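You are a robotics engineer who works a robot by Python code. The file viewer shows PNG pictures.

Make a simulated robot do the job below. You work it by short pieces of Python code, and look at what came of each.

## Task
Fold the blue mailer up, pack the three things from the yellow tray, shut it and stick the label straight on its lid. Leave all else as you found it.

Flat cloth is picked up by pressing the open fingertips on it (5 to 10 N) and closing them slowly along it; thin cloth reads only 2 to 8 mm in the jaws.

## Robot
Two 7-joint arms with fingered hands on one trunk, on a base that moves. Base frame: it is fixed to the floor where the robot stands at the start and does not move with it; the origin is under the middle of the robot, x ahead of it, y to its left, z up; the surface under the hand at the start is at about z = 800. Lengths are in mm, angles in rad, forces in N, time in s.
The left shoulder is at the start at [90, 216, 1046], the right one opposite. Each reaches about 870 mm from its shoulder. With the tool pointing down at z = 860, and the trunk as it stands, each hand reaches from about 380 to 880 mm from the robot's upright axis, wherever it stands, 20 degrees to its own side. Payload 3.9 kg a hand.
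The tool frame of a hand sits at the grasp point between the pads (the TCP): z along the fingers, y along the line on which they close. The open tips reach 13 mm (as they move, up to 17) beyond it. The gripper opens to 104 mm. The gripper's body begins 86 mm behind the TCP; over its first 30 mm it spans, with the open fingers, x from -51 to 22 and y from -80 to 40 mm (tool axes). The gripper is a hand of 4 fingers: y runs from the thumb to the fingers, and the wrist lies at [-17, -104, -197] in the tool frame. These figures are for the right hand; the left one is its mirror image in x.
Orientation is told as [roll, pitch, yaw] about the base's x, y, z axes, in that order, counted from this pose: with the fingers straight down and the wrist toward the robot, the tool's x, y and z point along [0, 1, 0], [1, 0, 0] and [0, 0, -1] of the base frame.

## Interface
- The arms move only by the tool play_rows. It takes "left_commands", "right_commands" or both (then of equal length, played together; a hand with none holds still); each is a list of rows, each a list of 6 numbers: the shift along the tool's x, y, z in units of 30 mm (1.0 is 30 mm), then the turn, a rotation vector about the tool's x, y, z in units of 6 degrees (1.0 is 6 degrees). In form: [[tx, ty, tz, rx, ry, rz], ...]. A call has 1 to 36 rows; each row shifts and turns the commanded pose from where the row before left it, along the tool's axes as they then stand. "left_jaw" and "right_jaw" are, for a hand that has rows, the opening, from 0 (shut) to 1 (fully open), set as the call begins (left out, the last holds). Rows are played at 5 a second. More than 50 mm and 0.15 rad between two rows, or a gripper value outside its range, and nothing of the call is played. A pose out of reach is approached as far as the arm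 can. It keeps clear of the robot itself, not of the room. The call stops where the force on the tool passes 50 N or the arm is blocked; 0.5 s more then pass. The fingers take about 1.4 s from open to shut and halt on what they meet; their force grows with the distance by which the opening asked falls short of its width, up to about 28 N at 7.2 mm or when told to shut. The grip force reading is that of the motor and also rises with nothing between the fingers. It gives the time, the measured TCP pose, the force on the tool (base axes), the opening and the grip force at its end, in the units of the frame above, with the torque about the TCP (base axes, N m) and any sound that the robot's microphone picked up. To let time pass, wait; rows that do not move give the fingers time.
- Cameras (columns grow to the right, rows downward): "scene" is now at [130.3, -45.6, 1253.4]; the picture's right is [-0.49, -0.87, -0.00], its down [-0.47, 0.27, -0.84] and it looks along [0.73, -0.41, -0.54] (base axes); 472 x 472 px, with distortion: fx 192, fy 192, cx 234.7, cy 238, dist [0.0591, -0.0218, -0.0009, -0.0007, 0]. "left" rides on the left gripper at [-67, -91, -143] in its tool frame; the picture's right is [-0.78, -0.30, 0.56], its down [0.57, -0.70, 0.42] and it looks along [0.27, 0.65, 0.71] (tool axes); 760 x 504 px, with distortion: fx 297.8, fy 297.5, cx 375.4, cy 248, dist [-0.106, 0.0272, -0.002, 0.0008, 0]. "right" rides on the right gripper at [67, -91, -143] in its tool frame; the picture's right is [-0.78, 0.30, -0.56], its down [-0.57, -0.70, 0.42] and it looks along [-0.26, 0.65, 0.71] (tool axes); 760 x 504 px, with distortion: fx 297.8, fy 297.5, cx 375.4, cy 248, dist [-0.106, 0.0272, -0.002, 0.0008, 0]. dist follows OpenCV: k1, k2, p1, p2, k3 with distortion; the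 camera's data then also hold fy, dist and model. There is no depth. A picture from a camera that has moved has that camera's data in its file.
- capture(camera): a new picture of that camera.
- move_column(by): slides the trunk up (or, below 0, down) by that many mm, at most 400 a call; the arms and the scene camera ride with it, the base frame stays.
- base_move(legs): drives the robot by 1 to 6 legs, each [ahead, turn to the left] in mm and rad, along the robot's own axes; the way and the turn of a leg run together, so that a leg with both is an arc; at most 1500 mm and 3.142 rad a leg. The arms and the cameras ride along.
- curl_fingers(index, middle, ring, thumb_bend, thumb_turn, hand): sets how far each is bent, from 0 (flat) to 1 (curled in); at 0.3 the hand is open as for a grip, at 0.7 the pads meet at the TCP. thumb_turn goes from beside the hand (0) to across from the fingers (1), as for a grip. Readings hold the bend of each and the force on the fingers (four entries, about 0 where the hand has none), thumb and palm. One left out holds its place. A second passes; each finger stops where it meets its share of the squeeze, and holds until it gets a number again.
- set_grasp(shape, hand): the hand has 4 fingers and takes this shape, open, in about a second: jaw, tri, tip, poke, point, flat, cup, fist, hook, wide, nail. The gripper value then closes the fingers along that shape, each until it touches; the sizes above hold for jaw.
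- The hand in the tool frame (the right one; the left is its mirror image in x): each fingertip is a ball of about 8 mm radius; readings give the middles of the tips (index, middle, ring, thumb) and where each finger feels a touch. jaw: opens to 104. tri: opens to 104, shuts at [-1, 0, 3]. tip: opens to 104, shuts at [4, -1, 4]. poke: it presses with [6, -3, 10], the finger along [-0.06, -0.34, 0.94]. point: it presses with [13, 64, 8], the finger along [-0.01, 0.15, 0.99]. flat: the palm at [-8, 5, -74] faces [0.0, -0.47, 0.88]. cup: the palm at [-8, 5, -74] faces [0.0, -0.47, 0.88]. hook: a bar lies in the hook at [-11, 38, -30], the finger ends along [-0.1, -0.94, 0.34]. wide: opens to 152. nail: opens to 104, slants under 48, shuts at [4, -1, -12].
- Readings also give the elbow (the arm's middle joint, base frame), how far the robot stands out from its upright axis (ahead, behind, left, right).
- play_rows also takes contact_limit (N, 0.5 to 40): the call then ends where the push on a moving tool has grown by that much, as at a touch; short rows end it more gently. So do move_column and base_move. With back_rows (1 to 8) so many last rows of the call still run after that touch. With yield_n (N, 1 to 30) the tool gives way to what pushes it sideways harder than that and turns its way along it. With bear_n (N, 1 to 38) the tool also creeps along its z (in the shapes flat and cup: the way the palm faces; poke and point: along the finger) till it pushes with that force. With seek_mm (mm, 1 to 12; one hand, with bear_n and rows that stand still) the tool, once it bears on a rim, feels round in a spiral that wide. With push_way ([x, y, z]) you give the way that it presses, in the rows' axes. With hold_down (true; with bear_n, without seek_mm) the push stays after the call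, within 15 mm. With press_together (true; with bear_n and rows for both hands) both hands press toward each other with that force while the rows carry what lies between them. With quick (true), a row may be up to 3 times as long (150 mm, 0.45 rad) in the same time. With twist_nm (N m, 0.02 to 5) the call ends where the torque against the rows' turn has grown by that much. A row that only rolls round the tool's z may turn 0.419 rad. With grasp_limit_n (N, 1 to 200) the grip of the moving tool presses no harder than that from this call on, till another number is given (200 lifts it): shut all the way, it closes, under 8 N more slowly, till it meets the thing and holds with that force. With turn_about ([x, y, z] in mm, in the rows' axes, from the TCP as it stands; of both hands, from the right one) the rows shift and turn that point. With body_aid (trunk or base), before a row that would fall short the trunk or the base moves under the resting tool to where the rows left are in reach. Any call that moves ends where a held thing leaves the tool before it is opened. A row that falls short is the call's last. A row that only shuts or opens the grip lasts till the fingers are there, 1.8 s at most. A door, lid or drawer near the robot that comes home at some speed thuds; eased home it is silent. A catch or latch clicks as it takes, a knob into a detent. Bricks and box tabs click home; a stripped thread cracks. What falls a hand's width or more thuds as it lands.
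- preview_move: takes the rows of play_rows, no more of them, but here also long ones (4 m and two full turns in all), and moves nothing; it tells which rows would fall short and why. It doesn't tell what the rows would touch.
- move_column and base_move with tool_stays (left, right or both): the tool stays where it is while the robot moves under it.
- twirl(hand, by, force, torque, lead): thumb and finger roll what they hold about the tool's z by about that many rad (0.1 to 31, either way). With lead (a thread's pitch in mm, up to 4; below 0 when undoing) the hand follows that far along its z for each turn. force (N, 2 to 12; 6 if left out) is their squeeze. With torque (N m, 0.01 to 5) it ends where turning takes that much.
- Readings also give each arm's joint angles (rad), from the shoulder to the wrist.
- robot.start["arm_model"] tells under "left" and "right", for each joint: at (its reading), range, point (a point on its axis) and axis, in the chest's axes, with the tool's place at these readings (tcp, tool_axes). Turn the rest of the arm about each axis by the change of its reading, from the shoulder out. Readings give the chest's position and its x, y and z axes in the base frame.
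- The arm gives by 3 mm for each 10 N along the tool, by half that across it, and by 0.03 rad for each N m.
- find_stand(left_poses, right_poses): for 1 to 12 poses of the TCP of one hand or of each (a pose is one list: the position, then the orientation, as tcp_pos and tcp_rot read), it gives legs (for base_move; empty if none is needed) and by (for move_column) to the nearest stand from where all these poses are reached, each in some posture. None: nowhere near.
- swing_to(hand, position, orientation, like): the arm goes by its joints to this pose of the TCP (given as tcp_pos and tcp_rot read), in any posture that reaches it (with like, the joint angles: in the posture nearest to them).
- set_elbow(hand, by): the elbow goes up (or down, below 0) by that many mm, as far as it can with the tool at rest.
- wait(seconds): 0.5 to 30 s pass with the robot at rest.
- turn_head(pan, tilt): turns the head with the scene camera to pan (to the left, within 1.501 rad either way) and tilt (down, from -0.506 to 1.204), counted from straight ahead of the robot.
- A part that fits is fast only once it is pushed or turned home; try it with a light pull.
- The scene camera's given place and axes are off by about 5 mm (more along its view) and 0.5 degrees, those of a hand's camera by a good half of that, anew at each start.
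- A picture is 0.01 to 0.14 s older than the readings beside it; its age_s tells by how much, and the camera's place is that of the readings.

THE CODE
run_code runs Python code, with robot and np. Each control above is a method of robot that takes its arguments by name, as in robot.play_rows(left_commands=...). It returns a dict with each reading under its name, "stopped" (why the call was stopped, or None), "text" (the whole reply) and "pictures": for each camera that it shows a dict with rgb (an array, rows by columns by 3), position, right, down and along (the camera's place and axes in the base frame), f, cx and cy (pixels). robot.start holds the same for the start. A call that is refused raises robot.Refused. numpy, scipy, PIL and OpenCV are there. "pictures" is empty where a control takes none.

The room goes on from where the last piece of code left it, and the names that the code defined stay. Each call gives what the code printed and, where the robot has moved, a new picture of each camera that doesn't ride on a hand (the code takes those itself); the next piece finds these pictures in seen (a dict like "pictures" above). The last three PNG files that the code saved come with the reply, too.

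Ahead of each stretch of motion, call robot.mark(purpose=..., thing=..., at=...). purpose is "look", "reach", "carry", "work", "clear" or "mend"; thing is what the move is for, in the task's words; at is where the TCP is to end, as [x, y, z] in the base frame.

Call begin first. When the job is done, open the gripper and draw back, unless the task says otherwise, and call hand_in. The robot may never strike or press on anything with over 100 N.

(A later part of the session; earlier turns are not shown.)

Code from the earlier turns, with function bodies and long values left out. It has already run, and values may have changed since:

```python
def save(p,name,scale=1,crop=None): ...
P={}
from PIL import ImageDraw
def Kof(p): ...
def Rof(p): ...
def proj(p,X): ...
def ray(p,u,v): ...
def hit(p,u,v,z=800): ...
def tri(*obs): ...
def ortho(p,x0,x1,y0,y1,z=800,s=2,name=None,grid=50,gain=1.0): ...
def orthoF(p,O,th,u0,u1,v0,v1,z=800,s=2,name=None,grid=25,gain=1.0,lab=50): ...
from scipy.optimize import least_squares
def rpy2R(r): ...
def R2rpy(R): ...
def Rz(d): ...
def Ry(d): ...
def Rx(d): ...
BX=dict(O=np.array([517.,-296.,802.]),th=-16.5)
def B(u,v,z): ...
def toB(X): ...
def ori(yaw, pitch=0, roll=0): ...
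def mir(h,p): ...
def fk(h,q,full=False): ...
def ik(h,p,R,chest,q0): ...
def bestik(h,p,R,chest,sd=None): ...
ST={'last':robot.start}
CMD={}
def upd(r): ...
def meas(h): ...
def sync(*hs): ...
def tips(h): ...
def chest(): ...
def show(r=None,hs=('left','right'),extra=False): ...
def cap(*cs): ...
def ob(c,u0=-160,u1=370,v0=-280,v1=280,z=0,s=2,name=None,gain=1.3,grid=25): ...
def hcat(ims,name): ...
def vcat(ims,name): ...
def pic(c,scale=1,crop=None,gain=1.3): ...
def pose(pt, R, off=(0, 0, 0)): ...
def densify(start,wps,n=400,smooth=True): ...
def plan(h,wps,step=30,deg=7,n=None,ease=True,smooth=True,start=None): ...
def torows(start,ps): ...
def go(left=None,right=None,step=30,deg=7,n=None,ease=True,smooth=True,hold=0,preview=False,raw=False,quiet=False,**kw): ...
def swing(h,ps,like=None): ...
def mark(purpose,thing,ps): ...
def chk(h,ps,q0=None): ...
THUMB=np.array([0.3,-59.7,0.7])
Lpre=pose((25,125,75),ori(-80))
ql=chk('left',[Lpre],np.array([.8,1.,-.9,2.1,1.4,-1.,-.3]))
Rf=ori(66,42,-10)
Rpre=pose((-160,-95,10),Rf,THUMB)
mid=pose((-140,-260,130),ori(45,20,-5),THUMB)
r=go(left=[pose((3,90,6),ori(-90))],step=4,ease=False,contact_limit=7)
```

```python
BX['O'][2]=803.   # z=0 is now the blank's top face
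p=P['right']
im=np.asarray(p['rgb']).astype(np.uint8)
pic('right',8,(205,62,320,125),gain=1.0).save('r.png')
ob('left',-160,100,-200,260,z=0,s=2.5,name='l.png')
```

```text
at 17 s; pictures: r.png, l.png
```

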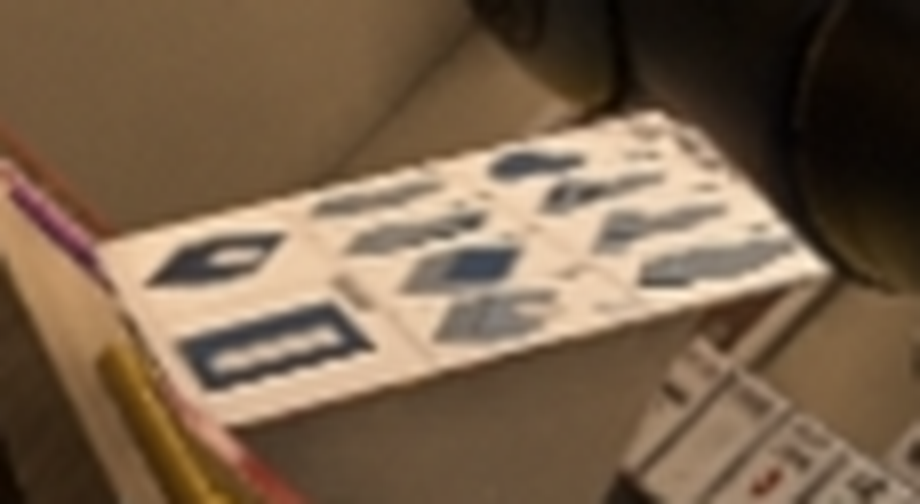

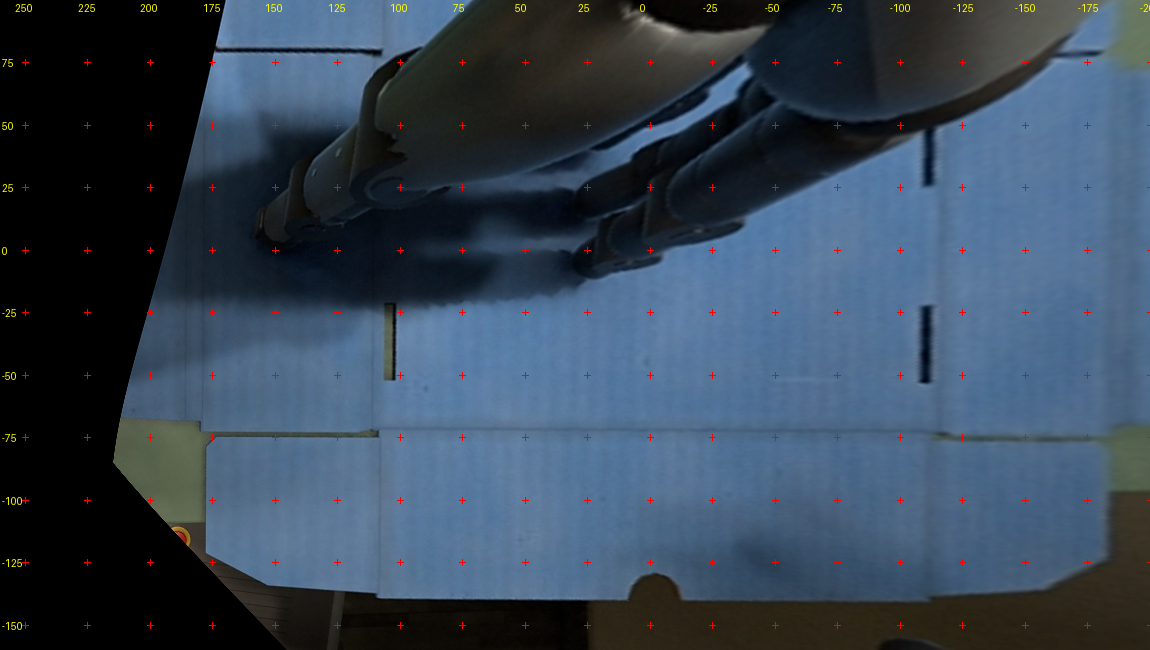

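```python
BX['O']=B(2,-2,0)
def cam_in_tool(h,p,ps):
    q=dict(p); P_,R=ps
    q['position']=R.T@(np.array(p['position'])-P_)
    for k in ('right','down','along'): q[k]=R.T@np.array(p[k])
    return q
ct=cam_in_tool('right',P['right'],meas('right')); print(ct['position'])
def hitplane(p,u,v,n,d0):
    o,d=ray(p,u,v);n=np.array(n,float); return o+d*(d0-o@n)/(d@n)
print('tips proj',proj(ct,ST['last']['right_fingertips'])*2)
for nm,(u,v),x in [('itip',(765,455),12.7),('iDIP',(797,432),12.7),('iPIP',(832,418),12.7),('iMCP',(925,375),12.7),('ttip',(662,822),0),('tIP',(700,772),0),('tMCP',(785,705),0),('tbase',(930,545),0)]:
    print(nm,hitplane(ct,u/2,v/2,[1,0,0],x))
hcat([pic('right',3,(330,60,540,350),gain=1.8),pic('scene',6,(190,230,400,350),gain=1.8)],'r.png')
```

```text
[  67.   -91.4 -143.8]
tips proj [[763.7 463.6]
 [811.4 499.4]
 [866.2 528.8]
 [672.  809.4]]
itip [12.7 64.9  5.6]
iDIP [ 12.7  62.1 -15.1]
iPIP [ 12.7  51.7 -37. ]
iMCP [ 12.7  35.1 -77.3]
ttip [  0.  -62.6   4.7]
tIP [  0.  -50.4  -6. ]
tMCP [  0.  -37.4 -35.2]
tbase [  0.   -8.5 -72.9]
at 17 s; pictures: r.png
```

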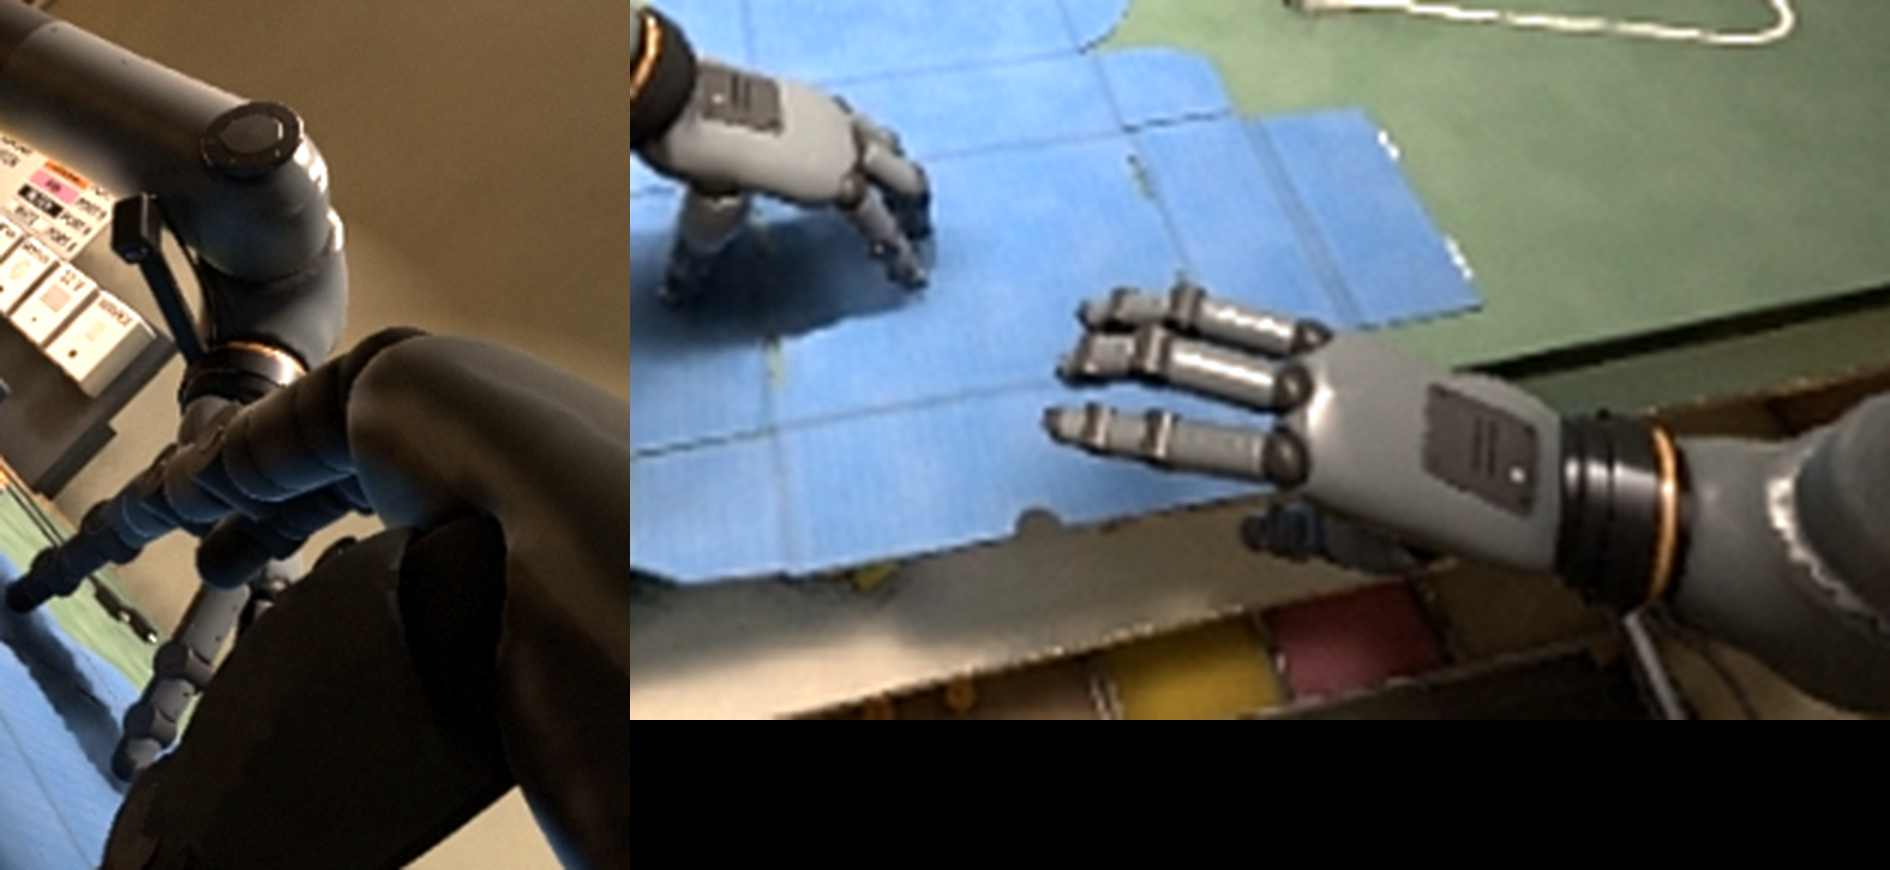

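```python
mark('reach','blue mailer front wall',Rpre)
r=upd(robot.curl_fingers(index=0.1,middle=0.1,ring=0.1,thumb_bend=0.75,hand='right'))
show(r,('right',),True)
mark('work','blue mailer (hold its floor down)',B(2,92,9))
p,R=CMD['left']
r=go(left=[(p+[0,0,-3],R)],step=2,hold=1)
cap()
ct=cam_in_tool('right',P['right'],meas('right'))
im=pic('right',2,gain=1.8);d=ImageDraw.Draw(im)
for y in range(-60,110,20):
    for z in range(-100,21,20):
        a,b=proj(ct,[0,y,z])[0]*2+.5; d.ellipse([a-2,b-2,a+2,b+2],fill=(255,0,0)); 
        if y%40==0 and z%40==0: d.text((a+3,b),f'{y},{z}',fill=(255,255,0))
im.crop((500,200,1200,950)).save('r.png')
pic('left',2,(300,0,600,150),gain=2.5).save('l.png')
```

```text
t 17.9 stopped: None
   left_mean force : [0.08, 0.5, 2.17]
   left_touch : [None, [10.3, 62.8, 11.9], None, None]
   right_mean force : [-0.11, 0.14, -0.18]
right tcpB [-145.2  -53.    47.9] err [-1.2 -0.  -1.6] 0.3deg F [ 0.8 -0.1  0.5] w 58.6 ff [0.1, 0.0, 0.0, 0.1, 0.1, 0.0] q [-0.62  1.25  0.12  2.5   2.43 -0.48 -1.58]
   tips [[-137.1, 1.9, 97.7], [-111.4, 1.6, 115.2], [-93.0, -20.0, 119.2], [-151.8, -49.9, 47.0]] elbow [-551. -372.  240.]
    fingers [0.18, 0.1, 0.1, 0.8, 0.98] [[14.5, 73.1, -4.1], [-9.9, 92.3, -6.1], [-37.0, 85.8, -12.5], [7.4, -0.5, -0.5]]
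t 19.0 stopped: None
   left_touch : [None, [10.3, 63.1, 11.9], None, None]
   left joints allow a turn about the tool's z of : [2.967, -1.92]
left tcpB [ 0.6 91.2 10.8] err [-1.4 -1.2  2.2] 0.6deg F [0.7 2.4 6.3] w 104.0 ff [0.0, 7.0, 0.1, 0.1, 0.0, 0.0] q [ 0.75  0.96 -0.91  2.11  1.37 -1.02 -0.33]
   tips [[-11.6, 32.4, 8.4], [11.3, 31.3, 7.9], [35.5, 30.8, 11.9], [0.4, 150.9, 9.5]] elbow [-160.  501.  201.]
at 19 s; pictures: scene, r.png, l.png
```

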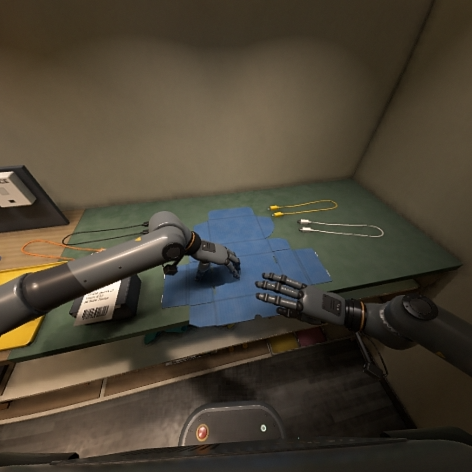

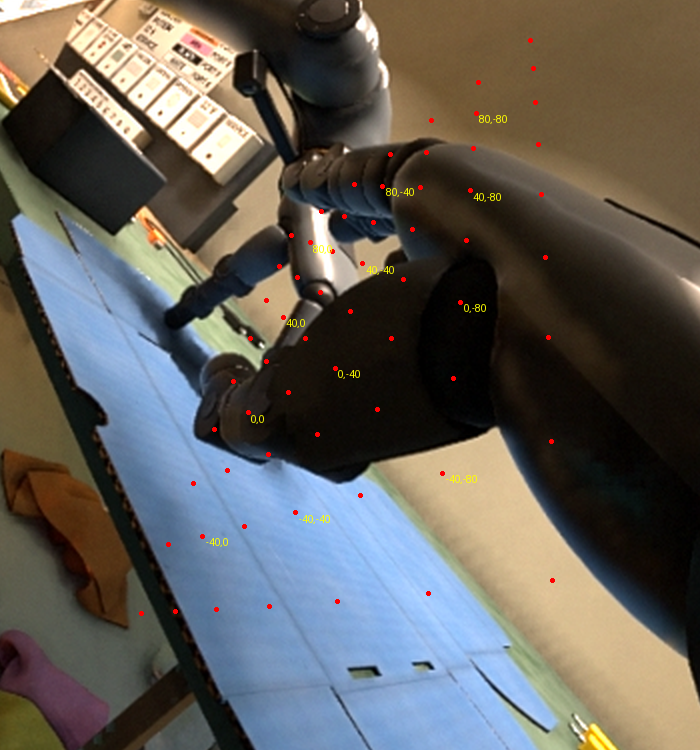

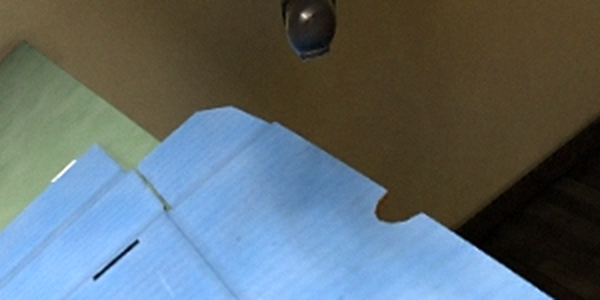

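```python
TR=np.array(ST['last']['right_fingertips'][3])
def fw(r,psi,v=-58): return (-74-r*np.cos(np.radians(psi)),v,r*np.sin(np.radians(psi)))
w1=[pose(p,Rf,TR) for p in [(-166,-58,5),(-160,-58,-28),(-136,-58,-30)]]
w2=[pose(p,Rf,TR) for p in [fw(60,-10),fw(56,15),fw(54,45),fw(53,70),fw(52,85),fw(52,99)]]
go(right=w1+w2,preview=True,step=15)
mark('reach','blue mailer front wall',w1[-1])
r=go(right=w1,step=15)
cap('right','left'); A=pic('right',1,(100,100,560,504),gain=1.6)
mark('work','blue mailer front wall',w2[-1])
r=go(right=w2,step=12,hold=2)
cap()
hcat([A,pic('right',1,(100,100,560,504),gain=1.6),pic('left',1,(250,0,760,404),gain=1.6)],'r.png')
```

```text
18 rows: every row is in reach
right fingertips at the last pose, as now bent (base frame): [[467.0, -287.0, 916.0], [492.0, -300.0, 918.0], [503.0, -325.0, 922.0], [438.0, -335.0, 854.0]]
t 21.5 stopped: None
   left_touch : [None, [10.2, 62.8, 13.2], None, None]
   right joints allow a turn about the tool's z of : [1.222, -2.618]
right tcpB [-130.4  -63.1  -33.5] err [-1.6 -0.5 -0.4] 0.3deg F [ 0.1  0.1 -0.5] w 68.8 ff [0.0, 0.0, 0.0, 0.0, 0.0, 0.0] q [-0.46  1.09 -0.16  2.27  2.33 -0.58 -1.72]
   tips [[-122.5, -4.2, 32.5], [-96.5, -8.5, 33.8], [-78.2, -30.1, 37.7], [-138.5, -59.1, -29.1]] elbow [-536. -355.  178.]
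t 25.0 stopped: None
   left_mean force : [2.9, 0.16, 8.64]
   left_touch : [None, [7.4, 60.6, 11.3], None, None]
   right_mean force : [-3.95, -1.73, -3.45]
   right_touch : [None, None, None, [4.0, -19.3, 0.9]]
   right joints allow a turn about the tool's z of : [0.873, -2.967]
right tcpB [-60.7 -63.5  45.8] err [-2.  -0.9 -2.5] 0.3deg F [-3.9 -3.1 -4.5] w 96.2 ff [0.1, 0.0, 0.1, 0.0, 5.5, 0.1] q [-0.18  1.25 -0.17  2.3   2.34 -0.47 -1.42]
   tips [[-52.8, -4.6, 111.7], [-26.7, -8.8, 113.0], [-8.4, -30.4, 116.9], [-72.8, -75.3, 27.9]] elbow [-474. -382.  210.]
at 25 s; pictures: scene, r.png
```

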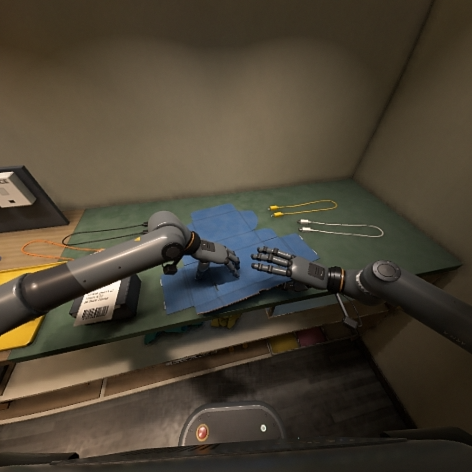

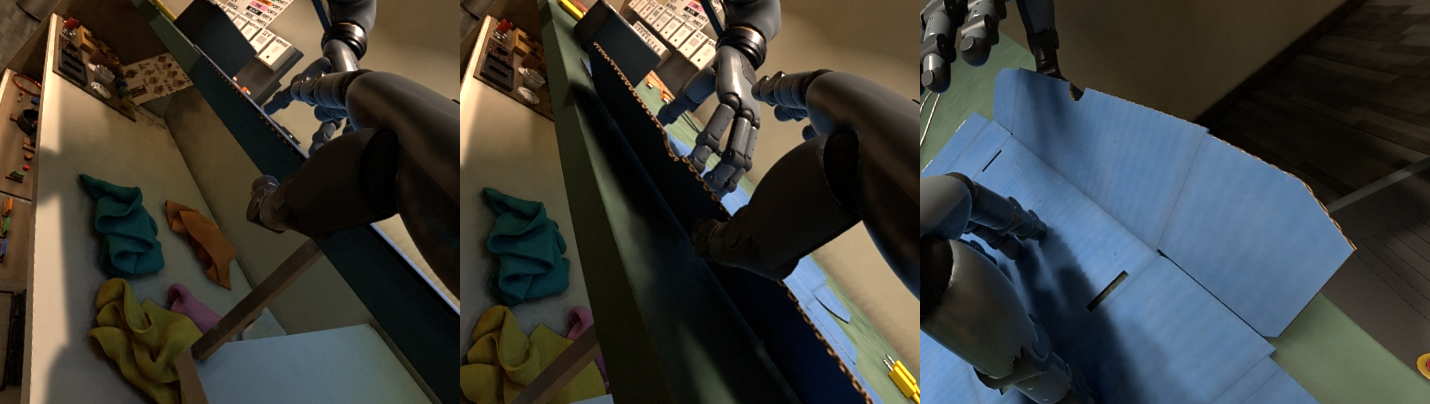

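```python
G=dict(D=73.5,W=113.,Wf=110.5,H=67.5,Hb=68.,Ho=68.5,sp=6.,Hi=66.5,L=143.5,Wl=102.,T=62.)
def Tm(R=np.eye(3),t=(0,0,0)):
    M=np.eye(4);M[:3,:3]=R;M[:3,3]=t;return M
def hinge(at,dirdeg,ang):
    # child frame: x points away from the crease (dirdeg in parent's plane), z = inner face normal
    return Tm(Rz(dirdeg),(at[0],at[1],0))@Tm(Ry(-ang))
def model(s):
    g=G;F={};Pn={}
    F['base']=Tm(Rz(s.get('yaw',0)),(s.get('u',0),s.get('v',0),s.get('z',0)))@Tm(Rx(s.get('rx',0))@Ry(s.get('ry',0)))
    Pn['base']=[(-g['D'],-g['W']),(g['D'],-g['W']),(g['D'],g['W']),(-g['D'],g['W'])]
    F['f']=F['base']@hinge((-g['D'],0),180,s.get('f',0)); Pn['f']=[(0,-g['Wf']),(g['H'],-g['Wf']),(g['H'],g['Wf']),(0,g['Wf'])]
    F['b']=F['base']@hinge((g['D'],0),0,s.get('b',0)); Pn['b']=[(0,-g['Wf']),(g['Hb'],-g['Wf']),(g['Hb'],g['Wf']),(0,g['Wf'])]
    F['lid']=F['b']@hinge((g['Hb'],0),0,s.get('lid',0)); Pn['lid']=[(0,-g['Wl']),(g['L'],-g['Wl']),(g['L'],g['Wl']),(0,g['Wl'])]
    F['t']=F['lid']@hinge((g['L'],0),0,s.get('t',0)); Pn['t']=[(0,-97),(44,-97),(56.5,-92),(62,-79),(62,79),(56.5,92),(44,97),(0,97)]
    for sd,sg in (('L',1),('R',-1)):
        ear=[(0,2.5),(66,2.5),(70,6.5),(70,50),(45,62.5),(0,65.5)]
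        F['fe'+sd]=F['f']@hinge((0,-sg*g['Wf']),-sg*90,s.get('fe'+sd,0)); Pn['fe'+sd]=[(a,sg*b) for a,b in ear]
        F['be'+sd]=F['b']@hinge((0,sg*g['Wf']),sg*90,s.get('be'+sd,0)); Pn['be'+sd]=[(a,-sg*b) for a,b in ear]
        F['d'+sd]=F['lid']@hinge((0,sg*g['Wl']),sg*90,s.get('d'+sd,0)); Pn['d'+sd]=[(a,-sg*b) for a,b in [(0,2),(15,6),(30,18),(45,39),(59,65),(59,118),(0,137.5)]]
        F['o'+sd]=F['base']@hinge((0,sg*g['W']),sg*90,s.get('o'+sd,0)); Pn['o'+sd]=[(0,-75.5),(g['Ho'],-75.5),(g['Ho'],75.5),(0,75.5)]
        F['s'+sd]=F['o'+sd]@hinge((g['Ho'],0),0,s.get('i'+sd,0)/2); Pn['s'+sd]=[(0,-72),(g['sp'],-72),(g['sp'],72),(0,72)]
        F['i'+sd]=F['s'+sd]@hinge((g['sp'],0),0,s.get('i'+sd,0)/2); Pn['i'+sd]=[(0,-72),(g['Hi'],-69),(g['Hi'],69),(0,72)]
    return F,Pn
def mp(F,k,x,y,z=0): return (F[k]@np.array([x,y,z,1.]))[:3]
def polys(s):
    F,Pn=model(s); out={k:np.array([mp(F,k,*p) for p in Pn[k]]) for k in Pn}
    for i,(a,b) in enumerate([(1,1),(1,-1),(-1,1),(-1,-1)]):
        out['slot%d'%i]=np.array([mp(F,'base',a*x,b*y) for x,y in [(24,104.5),(54,104.5),(54,109),(24,109)]])
    return out
def Bs(X): return BX['O']+np.asarray(X,float)@Rz(BX['th']).T
def over(c,s,scale=1,crop=None,gain=1.4,only=None,pts=None):
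    p=P[c] if isinstance(c,str) else c
    im=pic(p,scale,crop,gain);d=ImageDraw.Draw(im);o=np.array(crop[:2]) if crop else np.zeros(2)
    for k,X in polys(s).items():
        if only and k not in only: continue
        for a,b in zip(X,np.roll(X,-1,0)):
            uv=proj(p,Bs(np.linspace(a,b,12)))
            for e,f in zip(uv[:-1],uv[1:]):
                if e[0]>-5000 and f[0]>-5000: d.line([*((e-o+.5)*scale),*((f-o+.5)*scale)],fill=(255,60,0),width=1)
    if pts is not None:
        for e in proj(p,Bs(pts)):
            a,b=(e-o+.5)*scale; d.ellipse([a-3,b-3,a+3,b+3],outline=(255,255,0))
    return im
def fit(s,free,obs):
    # obs: (cam,panel,x,y,px,py)
    def f(x):
        t=dict(s);t.update(zip(free,x));F,_=model(t)
        return np.concatenate([proj(P[c] if isinstance(c,str) else c,Bs(mp(F,k,a,b)))[0]-[px,py] for c,k,a,b,px,py in obs])
    r=least_squares(f,[s.get(k,0) for k in free]);t=dict(s);t.update({k:round(float(v),1) for k,v in zip(free,r.x)})
    print({k:t[k] for k in free},'res',r.fun.round(1));return t
pic('left',2).save('l.png')
ob('scene',-160,380,-300,420,z=0,s=1.6,name='s.png',grid=50);
```

```text
at 25 s; pictures: l.png, s.png
```

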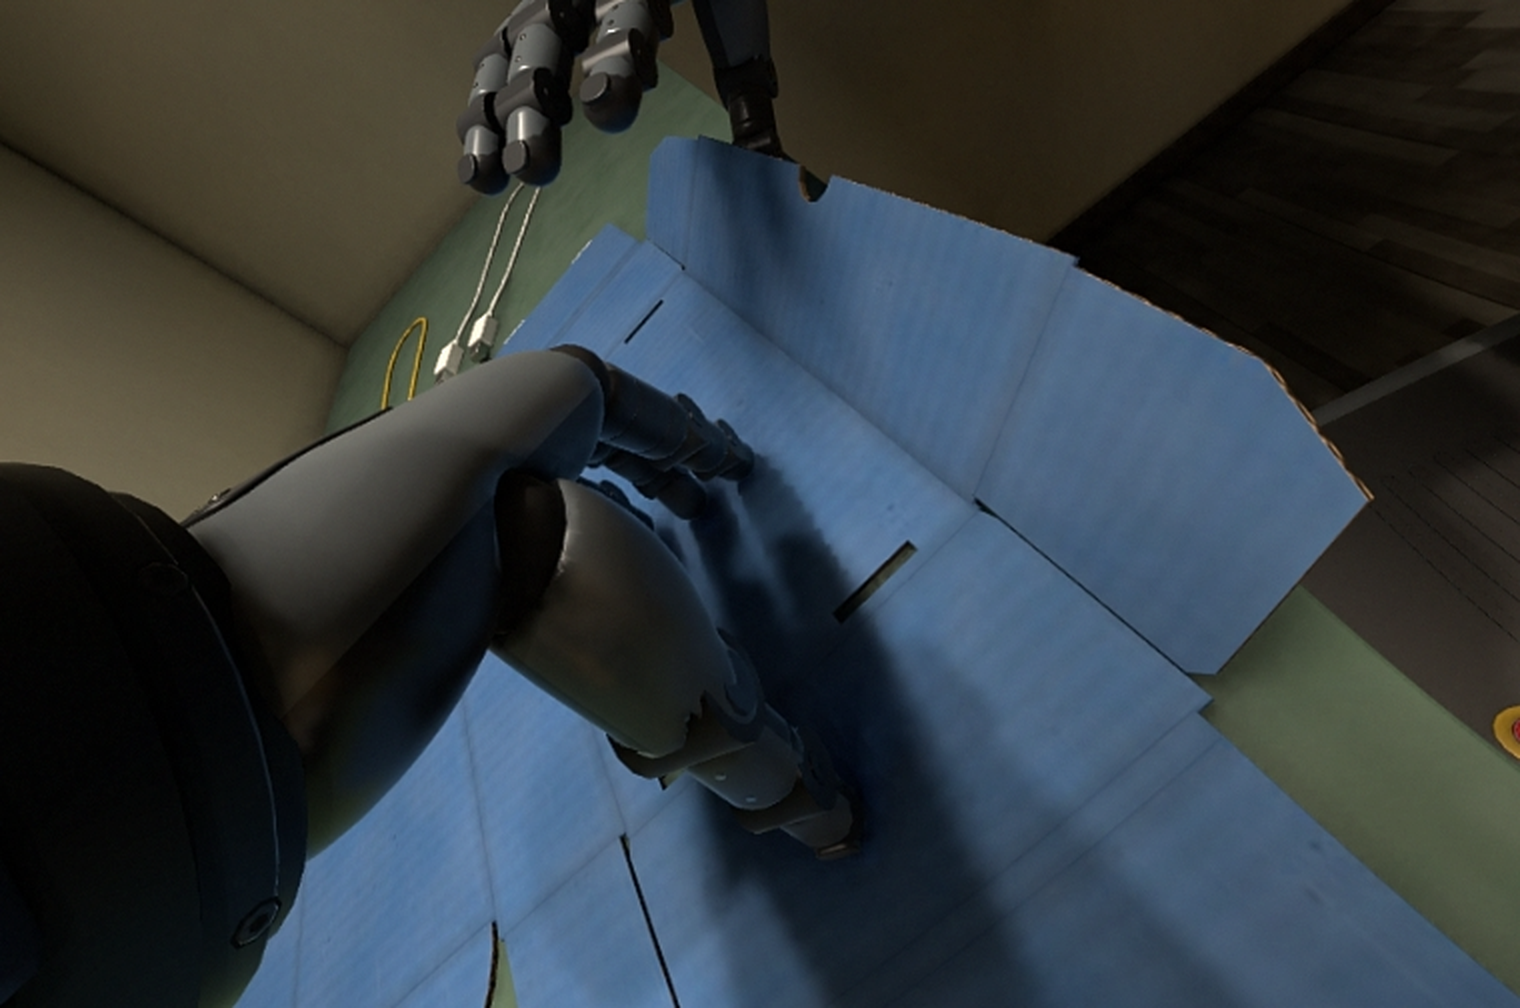

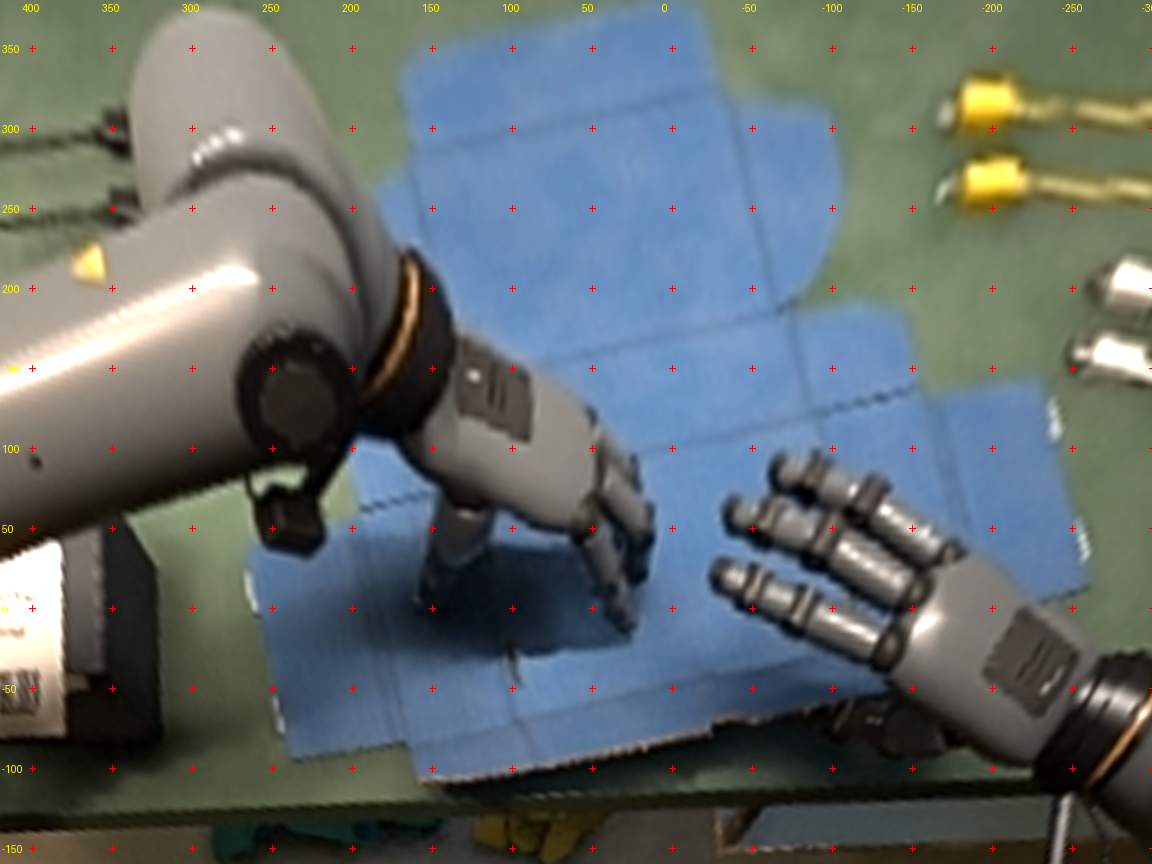

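```python
def o2(c,k,a,b,px,py,sc=2,off=(0,0)): return (c,k,a,b,px/sc-.5+off[0],py/sc-.5+off[1])
obs=[o2('left','base',-54,104.5,906,541),o2('left','base',-24,109,842,622),o2('left','base',-54,-104.5,663,302),o2('left','base',73.5,110.5,622,835),o2('left','lid',0,102,494,922),o2('left','oL',68.5,75.5,1213,699),
o2('left','f',67.5,-110.5,1076,257),o2('left','f',67.5,110.5,699,136),o2('left','feL',70,50,1368,498)]
S0=fit(dict(yaw=12,u=25,f=60),['u','v','yaw','f','feL'],obs)
over('left',S0,1.5).save('l.png')
l=ST['last'];print(l['left_wrist_force'],l['left_moment'],l['right_wrist_force'],l['right_moment'],l['right_bend'],l['right_fingertips'])
show(None)
```

```text
{'u': 30.7, 'v': 4.6, 'yaw': 12.6, 'f': 40.7, 'feL': 0.5} res [ 1.6  1.   1.2  1.3  0.9  2.7  2.8 -2.   2.1 -1.9 -1.4 -2.8 -0.7  2.9  0.3  2.6  0.5  1.4]
[3.2, 1.2, 7.7] [-0.53, 0.06, 0.22] [-4.6, -1.9, -4.5] [0.01, 0.01, -0.02] [0.08, 0.1, 0.1, 0.56, 0.96] [[14.6, 86.4, -14.0], [-9.9, 92.3, -6.1], [-37.0, 85.8, -12.5], [6.6, -23.6, 1.8]]
left tcpB [ 3.4 91.  12.2] err [ 1.4 -1.3  3.6] 0.6deg F [2.7 2.1 7.7] w 103.5 ff [0.0, 9.0, 0.0, 0.1, 0.0, 0.1] q [ 0.74  0.96 -0.91  2.11  1.37 -1.02 -0.33]
   tips [[-8.3, 32.1, 9.9], [14.9, 32.7, 9.9], [38.9, 30.9, 13.5], [2.8, 150.7, 10.7]] elbow [-161.  505.  199.]
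right tcpB [-60.7 -63.5  45.8] err [-2.  -0.9 -2.5] 0.3deg F [-3.9 -3.1 -4.5] w 96.2 ff [0.1, 0.0, 0.1, 0.0, 5.5, 0.1] q [-0.18  1.25 -0.17  2.3   2.34 -0.47 -1.42]
   tips [[-52.8, -4.6, 111.7], [-26.7, -8.8, 113.0], [-8.4, -30.4, 116.9], [-72.8, -75.3, 27.9]] elbow [-474. -382.  210.]
at 25 s; pictures: l.png
```

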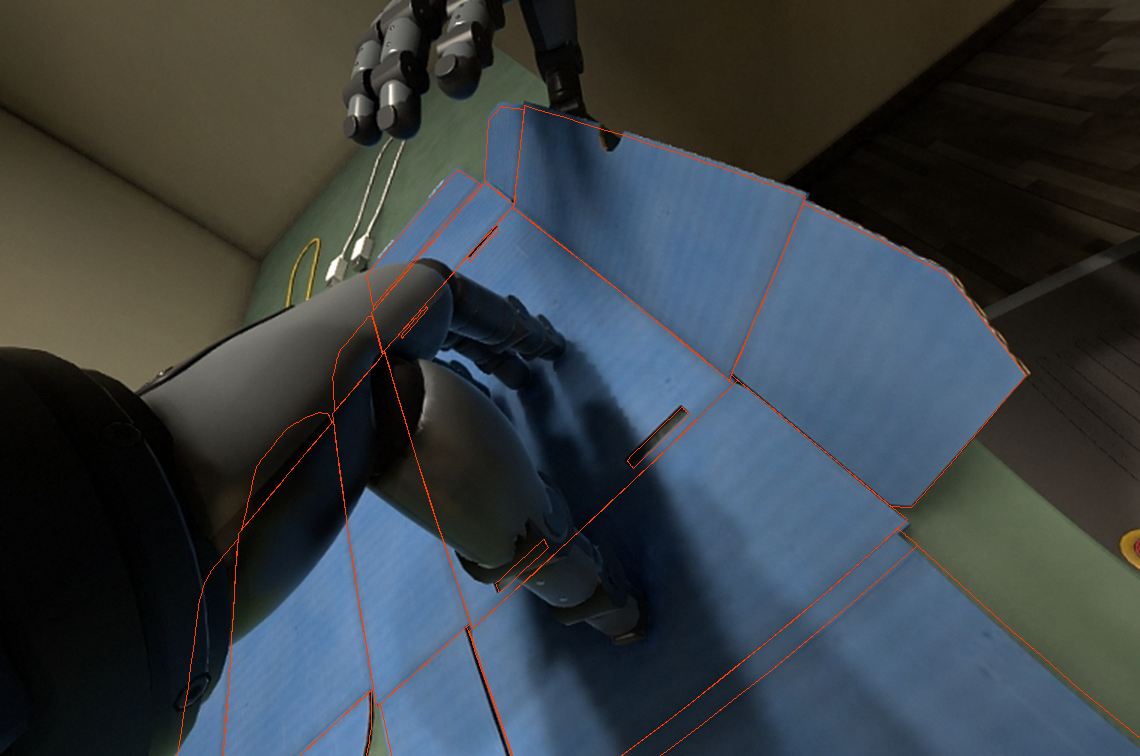

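```python
BX0=dict(O=BX['O'].copy(),th=BX['th'])
def rebase(s):
    BX['O']=B(s.get('u',0),s.get('v',0),0);BX['th']=BX['th']+s.get('yaw',0)
    t=dict(s);t.update(u=0,v=0,yaw=0);print('frame',BX);return t
S=rebase(S0)
mark('work','blue mailer (hold its floor down)',CMD['left'])
p,R=CMD['left']
r=go(left=[(p+[0,0,-6],R)],step=3,hold=1)
show(None,('right',),True)
TR2=np.array(ST['last']['right_fingertips'][3])
w=[pose(fw(54,a,-55),Rf,TR2) for a in (45,60,75)]
mark('work','blue mailer front wall',w[-1])
r=go(right=w,step=10,hold=2);show(None,('left',));print(ST['last']['right_fingertips'][3])
cap()
S['f']=86
over('left',S,1.5).save('l.png')
```

```text
frame {'O': array([ 549.1, -302.8,  803. ]), 'th': -3.9000000000000004}
t 26.0 stopped: None
   left_touch : [None, [8.8, 60.5, 12.0], None, [0.4, -61.1, 9.0]]
   right_touch : [None, None, None, [2.2, -19.0, 0.8]]
   left joints allow a turn about the tool's z of : [2.967, -1.92]
left tcpB [-7.8 90.4 11. ] err [ 1.1 -1.5  8.4] 1.3deg F [ 3.5  3.9 16.4] w 102.9 ff [0.0, 15.0, 0.0, 0.0, 1.4, 0.0] q [ 0.73  0.96 -0.91  2.11  1.36 -1.   -0.34]
   tips [[-32.1, 35.4, 9.2], [-10.0, 30.1, 9.4], [13.7, 24.0, 13.1], [4.7, 148.7, 8.9]] elbow [-81. 526. 201.]
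right tcpB [-103.8  -46.    45.4] err [-1.9  0.1 -2.9] 0.3deg F [-2.8 -0.7 -5.1] w 97.0 ff [0.0, 0.1, 0.0, 0.1, 5.4, 0.0] q [-0.18  1.24 -0.17  2.29  2.34 -0.47 -1.42]
   tips [[-83.3, 9.7, 111.4], [-58.8, -0.2, 112.7], [-45.7, -25.2, 116.6], [-118.0, -55.8, 26.2]] elbow [-577. -270.  210.]
    fingers [0.08, 0.1, 0.1, 0.56, 0.97] [[14.6, 86.4, -14.0], [-9.9, 92.3, -6.1], [-37.0, 85.8, -12.5], [6.0, -25.0, 2.4]]
t 28.1 stopped: None
   left_mean force : [3.75, 3.82, 15.41]
   left_touch : [None, [7.6, 63.9, 12.5], None, [-0.2, -59.4, 8.2]]
   right_mean force : [-3.95, -0.64, -2.93]
   right_touch : [None, None, None, [2.5, -21.8, 9.7]]
   right joints allow a turn about the tool's z of : [0.873, -3.142]
right tcpB [-77.1 -45.9  70.7] err [-3.2 -0.7 -0.7] 0.3deg F [-4.7 -1.  -3.3] w 95.7 ff [0.0, 0.1, 0.1, 0.0, 4.4, 0.0] q [-0.03  1.29 -0.25  2.28  2.33 -0.43 -1.32]
   tips [[-56.4, 9.9, 136.6], [-32.0, 0.1, 137.9], [-18.8, -25.0, 141.8], [-91.8, -54.5, 52.8]] elbow [-548. -281.  221.]
left tcpB [-7.6 90.6 11. ] err [ 1.3 -1.3  8.4] 1.2deg F [ 2.7  2.8 15.4] w 103.7 ff [0.1, 13.4, 0.1, 0.0, 1.7, 0.0] q [ 0.73  0.96 -0.91  2.11  1.36 -1.   -0.34]
   tips [[-31.8, 35.6, 9.2], [-9.7, 29.8, 8.6], [14.0, 24.3, 13.0], [4.8, 149.0, 8.9]] elbow [-81. 526. 201.]
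[7.0, -23.7, 1.7]
at 28 s; pictures: scene, l.png
```

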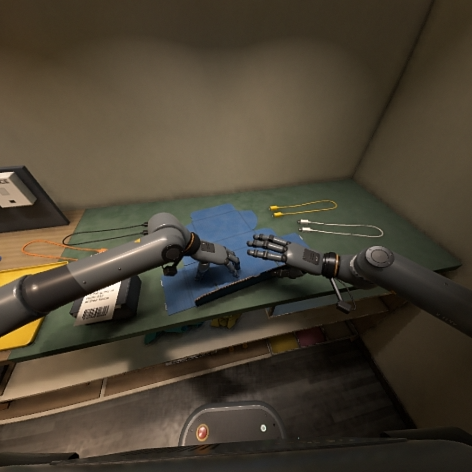

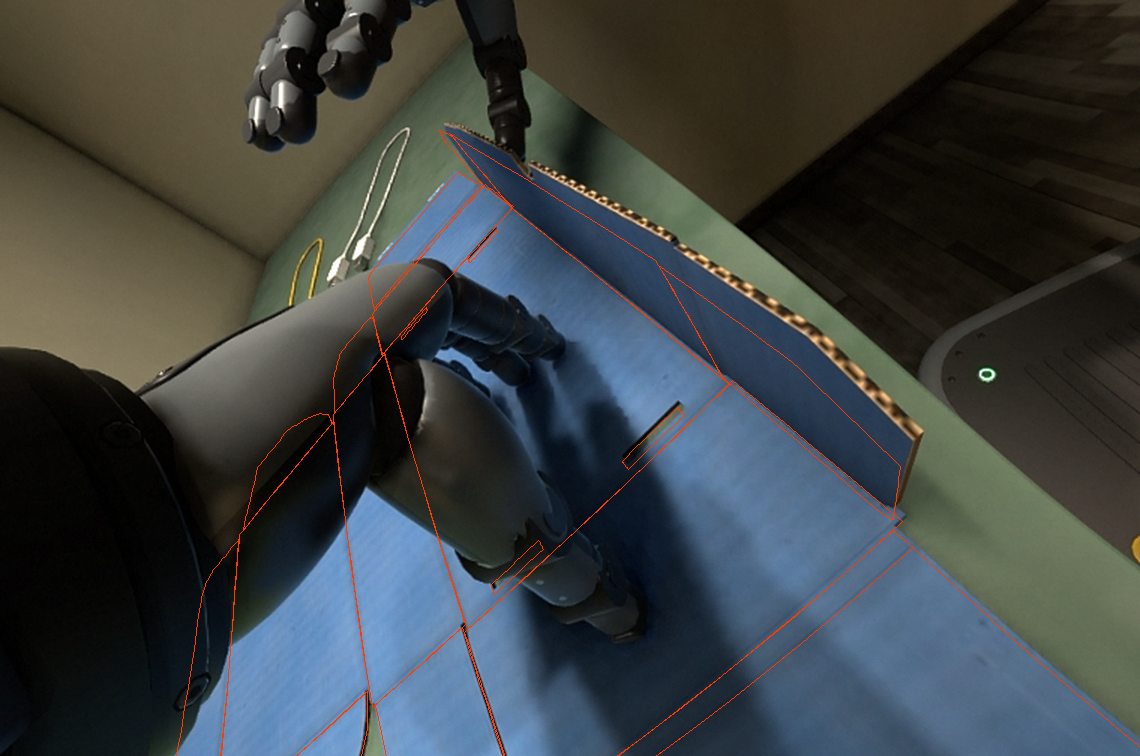

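```python
w=[pose(fw(52,a,-55),Rf,TR2) for a in (90,106)]
mark('work','blue mailer front wall',w[-1])
r=go(right=w,step=10,hold=2);show(None,('left',));print(ST['last']['right_fingertips'][3])
cap('left');Pa=P['left']
S['f']=112
A=over('left',S,1.3,(250,0,760,420),only=['f','feL','feR','base','slot2','slot3'])
w=[pose(fw(56,80,-57),Rf,TR2),pose((-125,-70,42),Rf,TR2)]
mark('clear','blue mailer front wall',w[-1])
r=go(right=w,step=15,hold=1);print(ST['last']['right_fingertips'][3])
cap();S['f']=80
hcat([A,over('left',S,1.3,(250,0,760,420),only=['f','feL','feR','base','slot2','slot3'])],'l.png')
```

```text
t 29.8 stopped: None
   left_mean force : [3.95, 2.78, 14.83]
   left_touch : [None, [8.7, 63.6, 11.8], None, [-0.5, -60.7, 9.2]]
   right_mean force : [-4.0, -0.16, 0.13]
   right_touch : [None, None, None, [1.8, -20.1, 10.8]]
   right joints allow a turn about the tool's z of : [0.873, -3.665]
right tcpB [-48.1 -44.9  71.2] err [-2.5  0.3  2. ] 0.4deg F [-4.6 -0.8  1.1] w 91.8 ff [0.1, 0.1, 0.0, 0.1, 3.8, 0.0] q [ 0.11  1.24 -0.36  2.21  2.26 -0.43 -1.26]
   tips [[-27.5, 10.9, 137.1], [-3.0, 1.0, 138.4], [10.2, -24.0, 142.3], [-61.2, -52.5, 55.7]] elbow [-522. -285.  211.]
left tcpB [-7.7 90.4 11.1] err [ 1.2 -1.5  8.5] 1.3deg F [ 4.1  4.1 15. ] w 96.9 ff [0.0, 13.8, 0.0, 0.0, 1.0, 0.0] q [ 0.73  0.96 -0.91  2.11  1.36 -1.   -0.34]
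   tips [[-31.9, 35.4, 9.3], [-9.9, 29.6, 8.8], [13.8, 24.0, 13.2], [4.7, 148.7, 9.0]] elbow [-81. 526. 201.]
[6.3, -20.7, 1.2]
t 32.5 stopped: None
   left_touch : [None, [7.7, 63.4, 13.0], None, [-2.4, -61.8, 8.7]]
   right joints allow a turn about the tool's z of : [0.873, -2.967]
right tcpB [-112.7  -61.4   61.2] err [-1.8 -1.2 -0.1] 0.3deg F [-0.1 -0.8  0.1] w 97.7 ff [0.1, 0.0, 0.1, 0.0, 0.1, 0.0] q [-0.26  1.26 -0.06  2.3   2.4  -0.53 -1.44]
   tips [[-92.2, -5.6, 127.0], [-67.7, -15.4, 128.4], [-54.5, -40.5, 132.4], [-127.5, -72.9, 43.9]] elbow [-589. -268.  217.]
[5.2, -25.0, 0.0]
at 33 s; pictures: scene, l.png
```

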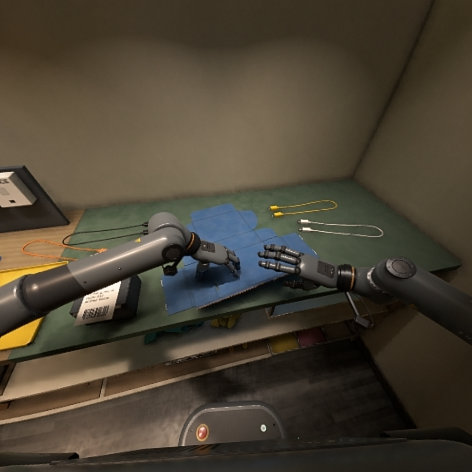

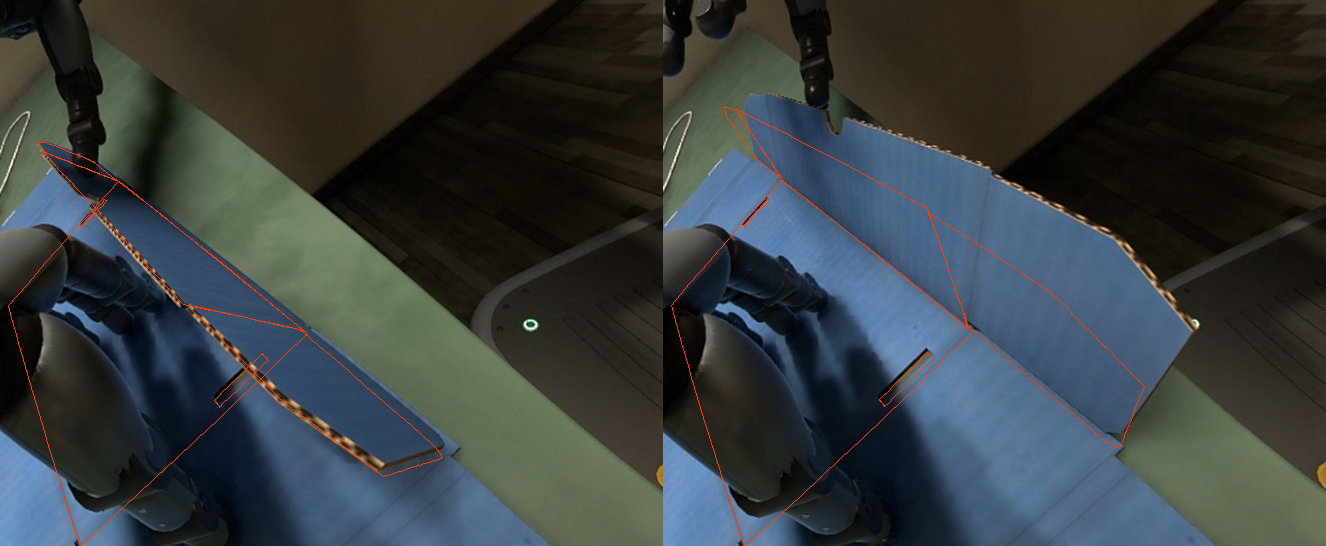

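```python
f=lambda k,a,b,x,y:o2('left',k,a,b,x-663,y,1.3,(250,0))
obs=[f('base',-54,104.5,924,349),f('base',-24,109,884,404),f('base',-54,-104.5,768,198),f('f',67.5,-110.5,993,172),f('f',67.5,110.5,770,95),f('feL',70,50,1194,332),f('feL',70,6.5,1129,430)]
S1=fit(S,['u','v','yaw','f','feL'],obs)
def o3(k,a,b,x,y): return (Pa,k,a,b,x/1.3-.5+250,y/1.3-.5)
S2=fit(dict(S1,f=112),['f'],[o3('feL',70,50,383,470),o3('feR',70,-50,39,146)])
print(ST['last']['right_bend'])
```

```text
{'u': -0.4, 'v': -2.3, 'yaw': -0.2, 'f': 57.3, 'feL': -1.7} res [ 0.4  0.4 -1.4 -1.   1.   0.7 -2.9 -2.  -2.5 -2.2  3.9 -1.8 -3.4  3.2]
{'f': 114.0} res [-3.9 -2.3  5.  -2.3]
[0.08, 0.1, 0.1, 0.5, 0.98]
at 33 s; pictures: none, as the robot has not moved
```

```python
S=rebase(dict(S1,feL=0))
Lp=ori(-92,1.5)
MID=mir('left',[-11,60,4])
w=[pose((-8,32,20),CMD['left'][1],MID),pose((42,22,19),Lp,MID),pose((44,22,11),Lp,MID)]
mark('reach','blue mailer (hold its floor down)',w[-1])
r=go(left=w,step=15,quiet=True)
mark('work','blue mailer (hold its floor down)',pose((44,22,8),Lp,MID))
r=go(left=[pose((44,22,1),Lp,MID)],step=4,hold=1)
TR2=np.array(ST['last']['right_fingertips'][3])
w=[pose(fw(52,a,-58),Rf,TR2) for a in (55,80,100,120,140,156)]
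mark('work','blue mailer front wall',w[-1])
r=go(right=w,step=14,hold=3);show(None,('left',));print(ST['last']['right_fingertips'][3])
cap('left');Pa=P['left']
S['f']=165
A=over('left',S,1.3,(250,0,760,420),only=['f','feL','feR','base','slot2','slot3'])
A.save('l.png')
```

```text
frame {'O': array([ 548.5, -305.1,  803. ]), 'th': -4.1000000000000005}
t 35.9 stopped: None
   left_touch : [None, [9.9, 63.7, 12.5], None, [0.0, -60.7, 8.1]]
   left joints allow a turn about the tool's z of : [2.967, -1.92]
left tcpB [33.9 81.6  9.6] err [-1.2 -0.8  6.2] 0.8deg F [-1.4  1.6 10.5] w 103.4 ff [0.1, 7.5, 0.1, 0.1, 4.2, 0.0] q [ 0.76  0.92 -0.9   2.    1.28 -0.98 -0.21]
   tips [[19.2, 23.3, 8.3], [41.5, 21.6, 8.3], [66.3, 19.8, 11.9], [36.5, 142.7, 6.5]] elbow [-76. 517. 195.]
t 38.9 stopped: None
   left_mean force : [2.63, 0.07, 9.78]
   left_touch : [None, [9.4, 62.9, 12.0], None, [-0.4, -61.0, 7.5]]
   right_mean force : [-9.6, -3.84, 10.76]
   right_touch : [None, None, None, [1.0, -14.6, 5.1]]
   right joints allow a turn about the tool's z of : [1.047, -6.283]
right tcpB [-15.  -50.   43.7] err [-3.3 -3.5  5.2] 0.6deg F [-9.1 -5.4 10.8] w 88.1 ff [0.0, 0.0, 0.0, 0.1, 14.4, 0.0] q [ 0.23  1.14 -0.47  2.06  2.22 -0.46 -1.29]
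   tips [[5.4, 6.1, 109.3], [29.9, -3.7, 110.7], [43.1, -28.7, 114.8], [-29.4, -58.3, 35.4]] elbow [-492. -280.  187.]
left tcpB [34.2 81.4  9.8] err [-0.9 -1.   6.4] 0.6deg F [ 2.2  0.7 10.3] w 103.6 ff [0.0, 6.9, 0.0, 0.1, 3.2, 0.1] q [ 0.76  0.92 -0.9   2.    1.28 -0.98 -0.2 ]
   tips [[20.0, 23.0, 8.5], [43.4, 20.1, 7.2], [67.1, 19.9, 12.1], [36.8, 140.9, 7.1]] elbow [-76. 517. 195.]
[5.9, -16.9, -5.0]
at 39 s; pictures: scene, l.png
```

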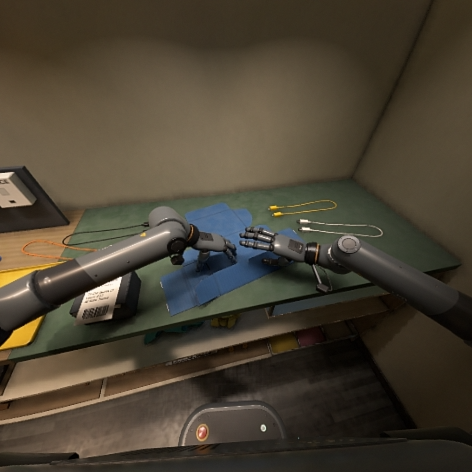

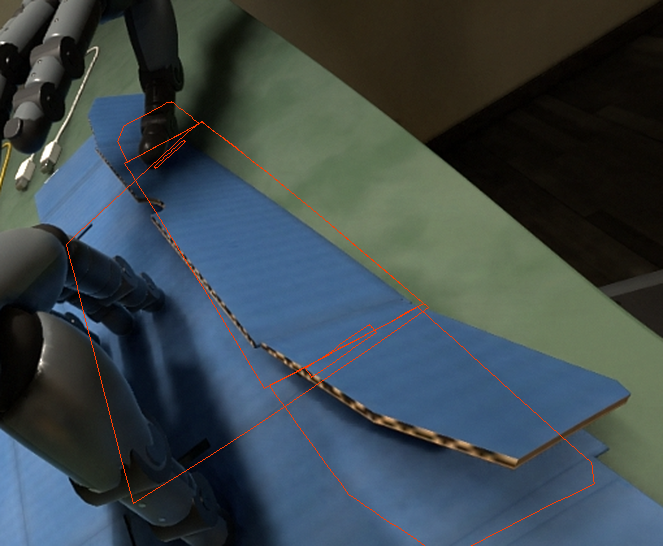

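```python
f=lambda k,a,b,x,y:o2('left',k,a,b,x,y,1.3,(250,0))
obs=[f('f',67.5,-110.5,253,347),f('f',67.5,-10,154,216),f('feL',70,50,517,467),f('feL',45,62.5,373,423),f('oL',68.5,75.5,608,449),f('base',-24,109,209,446),f('base',-24,-104.5,91,225),f('feL',70,6.5,629,402)]
S2=fit(dict(S,f=140,feL=-20),['u','v','yaw','f','feL'],obs)
w=[pose(fw(56,110,-58),Rf,TR2),pose(fw(62,80,-58),Rf,TR2),pose((-110,-60,60),Rf,TR2)]
mark('clear','blue mailer front wall',w[-1])
r=go(right=w,step=20,hold=1);print(ST['last']['right_fingertips'][3])
cap();S=dict(S2,f=80,feL=0)
over('left',S,2,(250,0,760,504),only=['f','feL','feR','base','slot2','slot3','oL']).save('l.png')
```

```text
{'u': 35.4, 'v': 9.3, 'yaw': 9.6, 'f': 131.8, 'feL': -18.4} res [-13.6   7.3 -25.7  10.8  15.1  -0.9   3.4  -0.8 -20.6  11.6  54.7 -28.3  13.1  -5.7 -12.4   3.9]
t 40.9 stopped: None
   left_touch : [None, [9.6, 63.5, 11.9], None, [-0.2, -61.4, 7.5]]
   right joints allow a turn about the tool's z of : [0.698, -2.967]
right tcpB [-95.3 -48.9  76. ] err [-0.1 -0.3 -1.4] 0.3deg F [ 0.7 -0.2  0.2] w 91.0 ff [0.0, 0.0, 0.0, 0.1, 0.1, 0.1] q [-0.15  1.31 -0.12  2.31  2.39 -0.46 -1.37]
   tips [[-75.1, 6.9, 142.0], [-50.6, -2.9, 143.4], [-37.4, -27.9, 147.4], [-108.8, -58.0, 65.6]] elbow [-571. -277.  226.]
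[4.9, -18.4, -3.4]
at 41 s; pictures: scene, l.png
```

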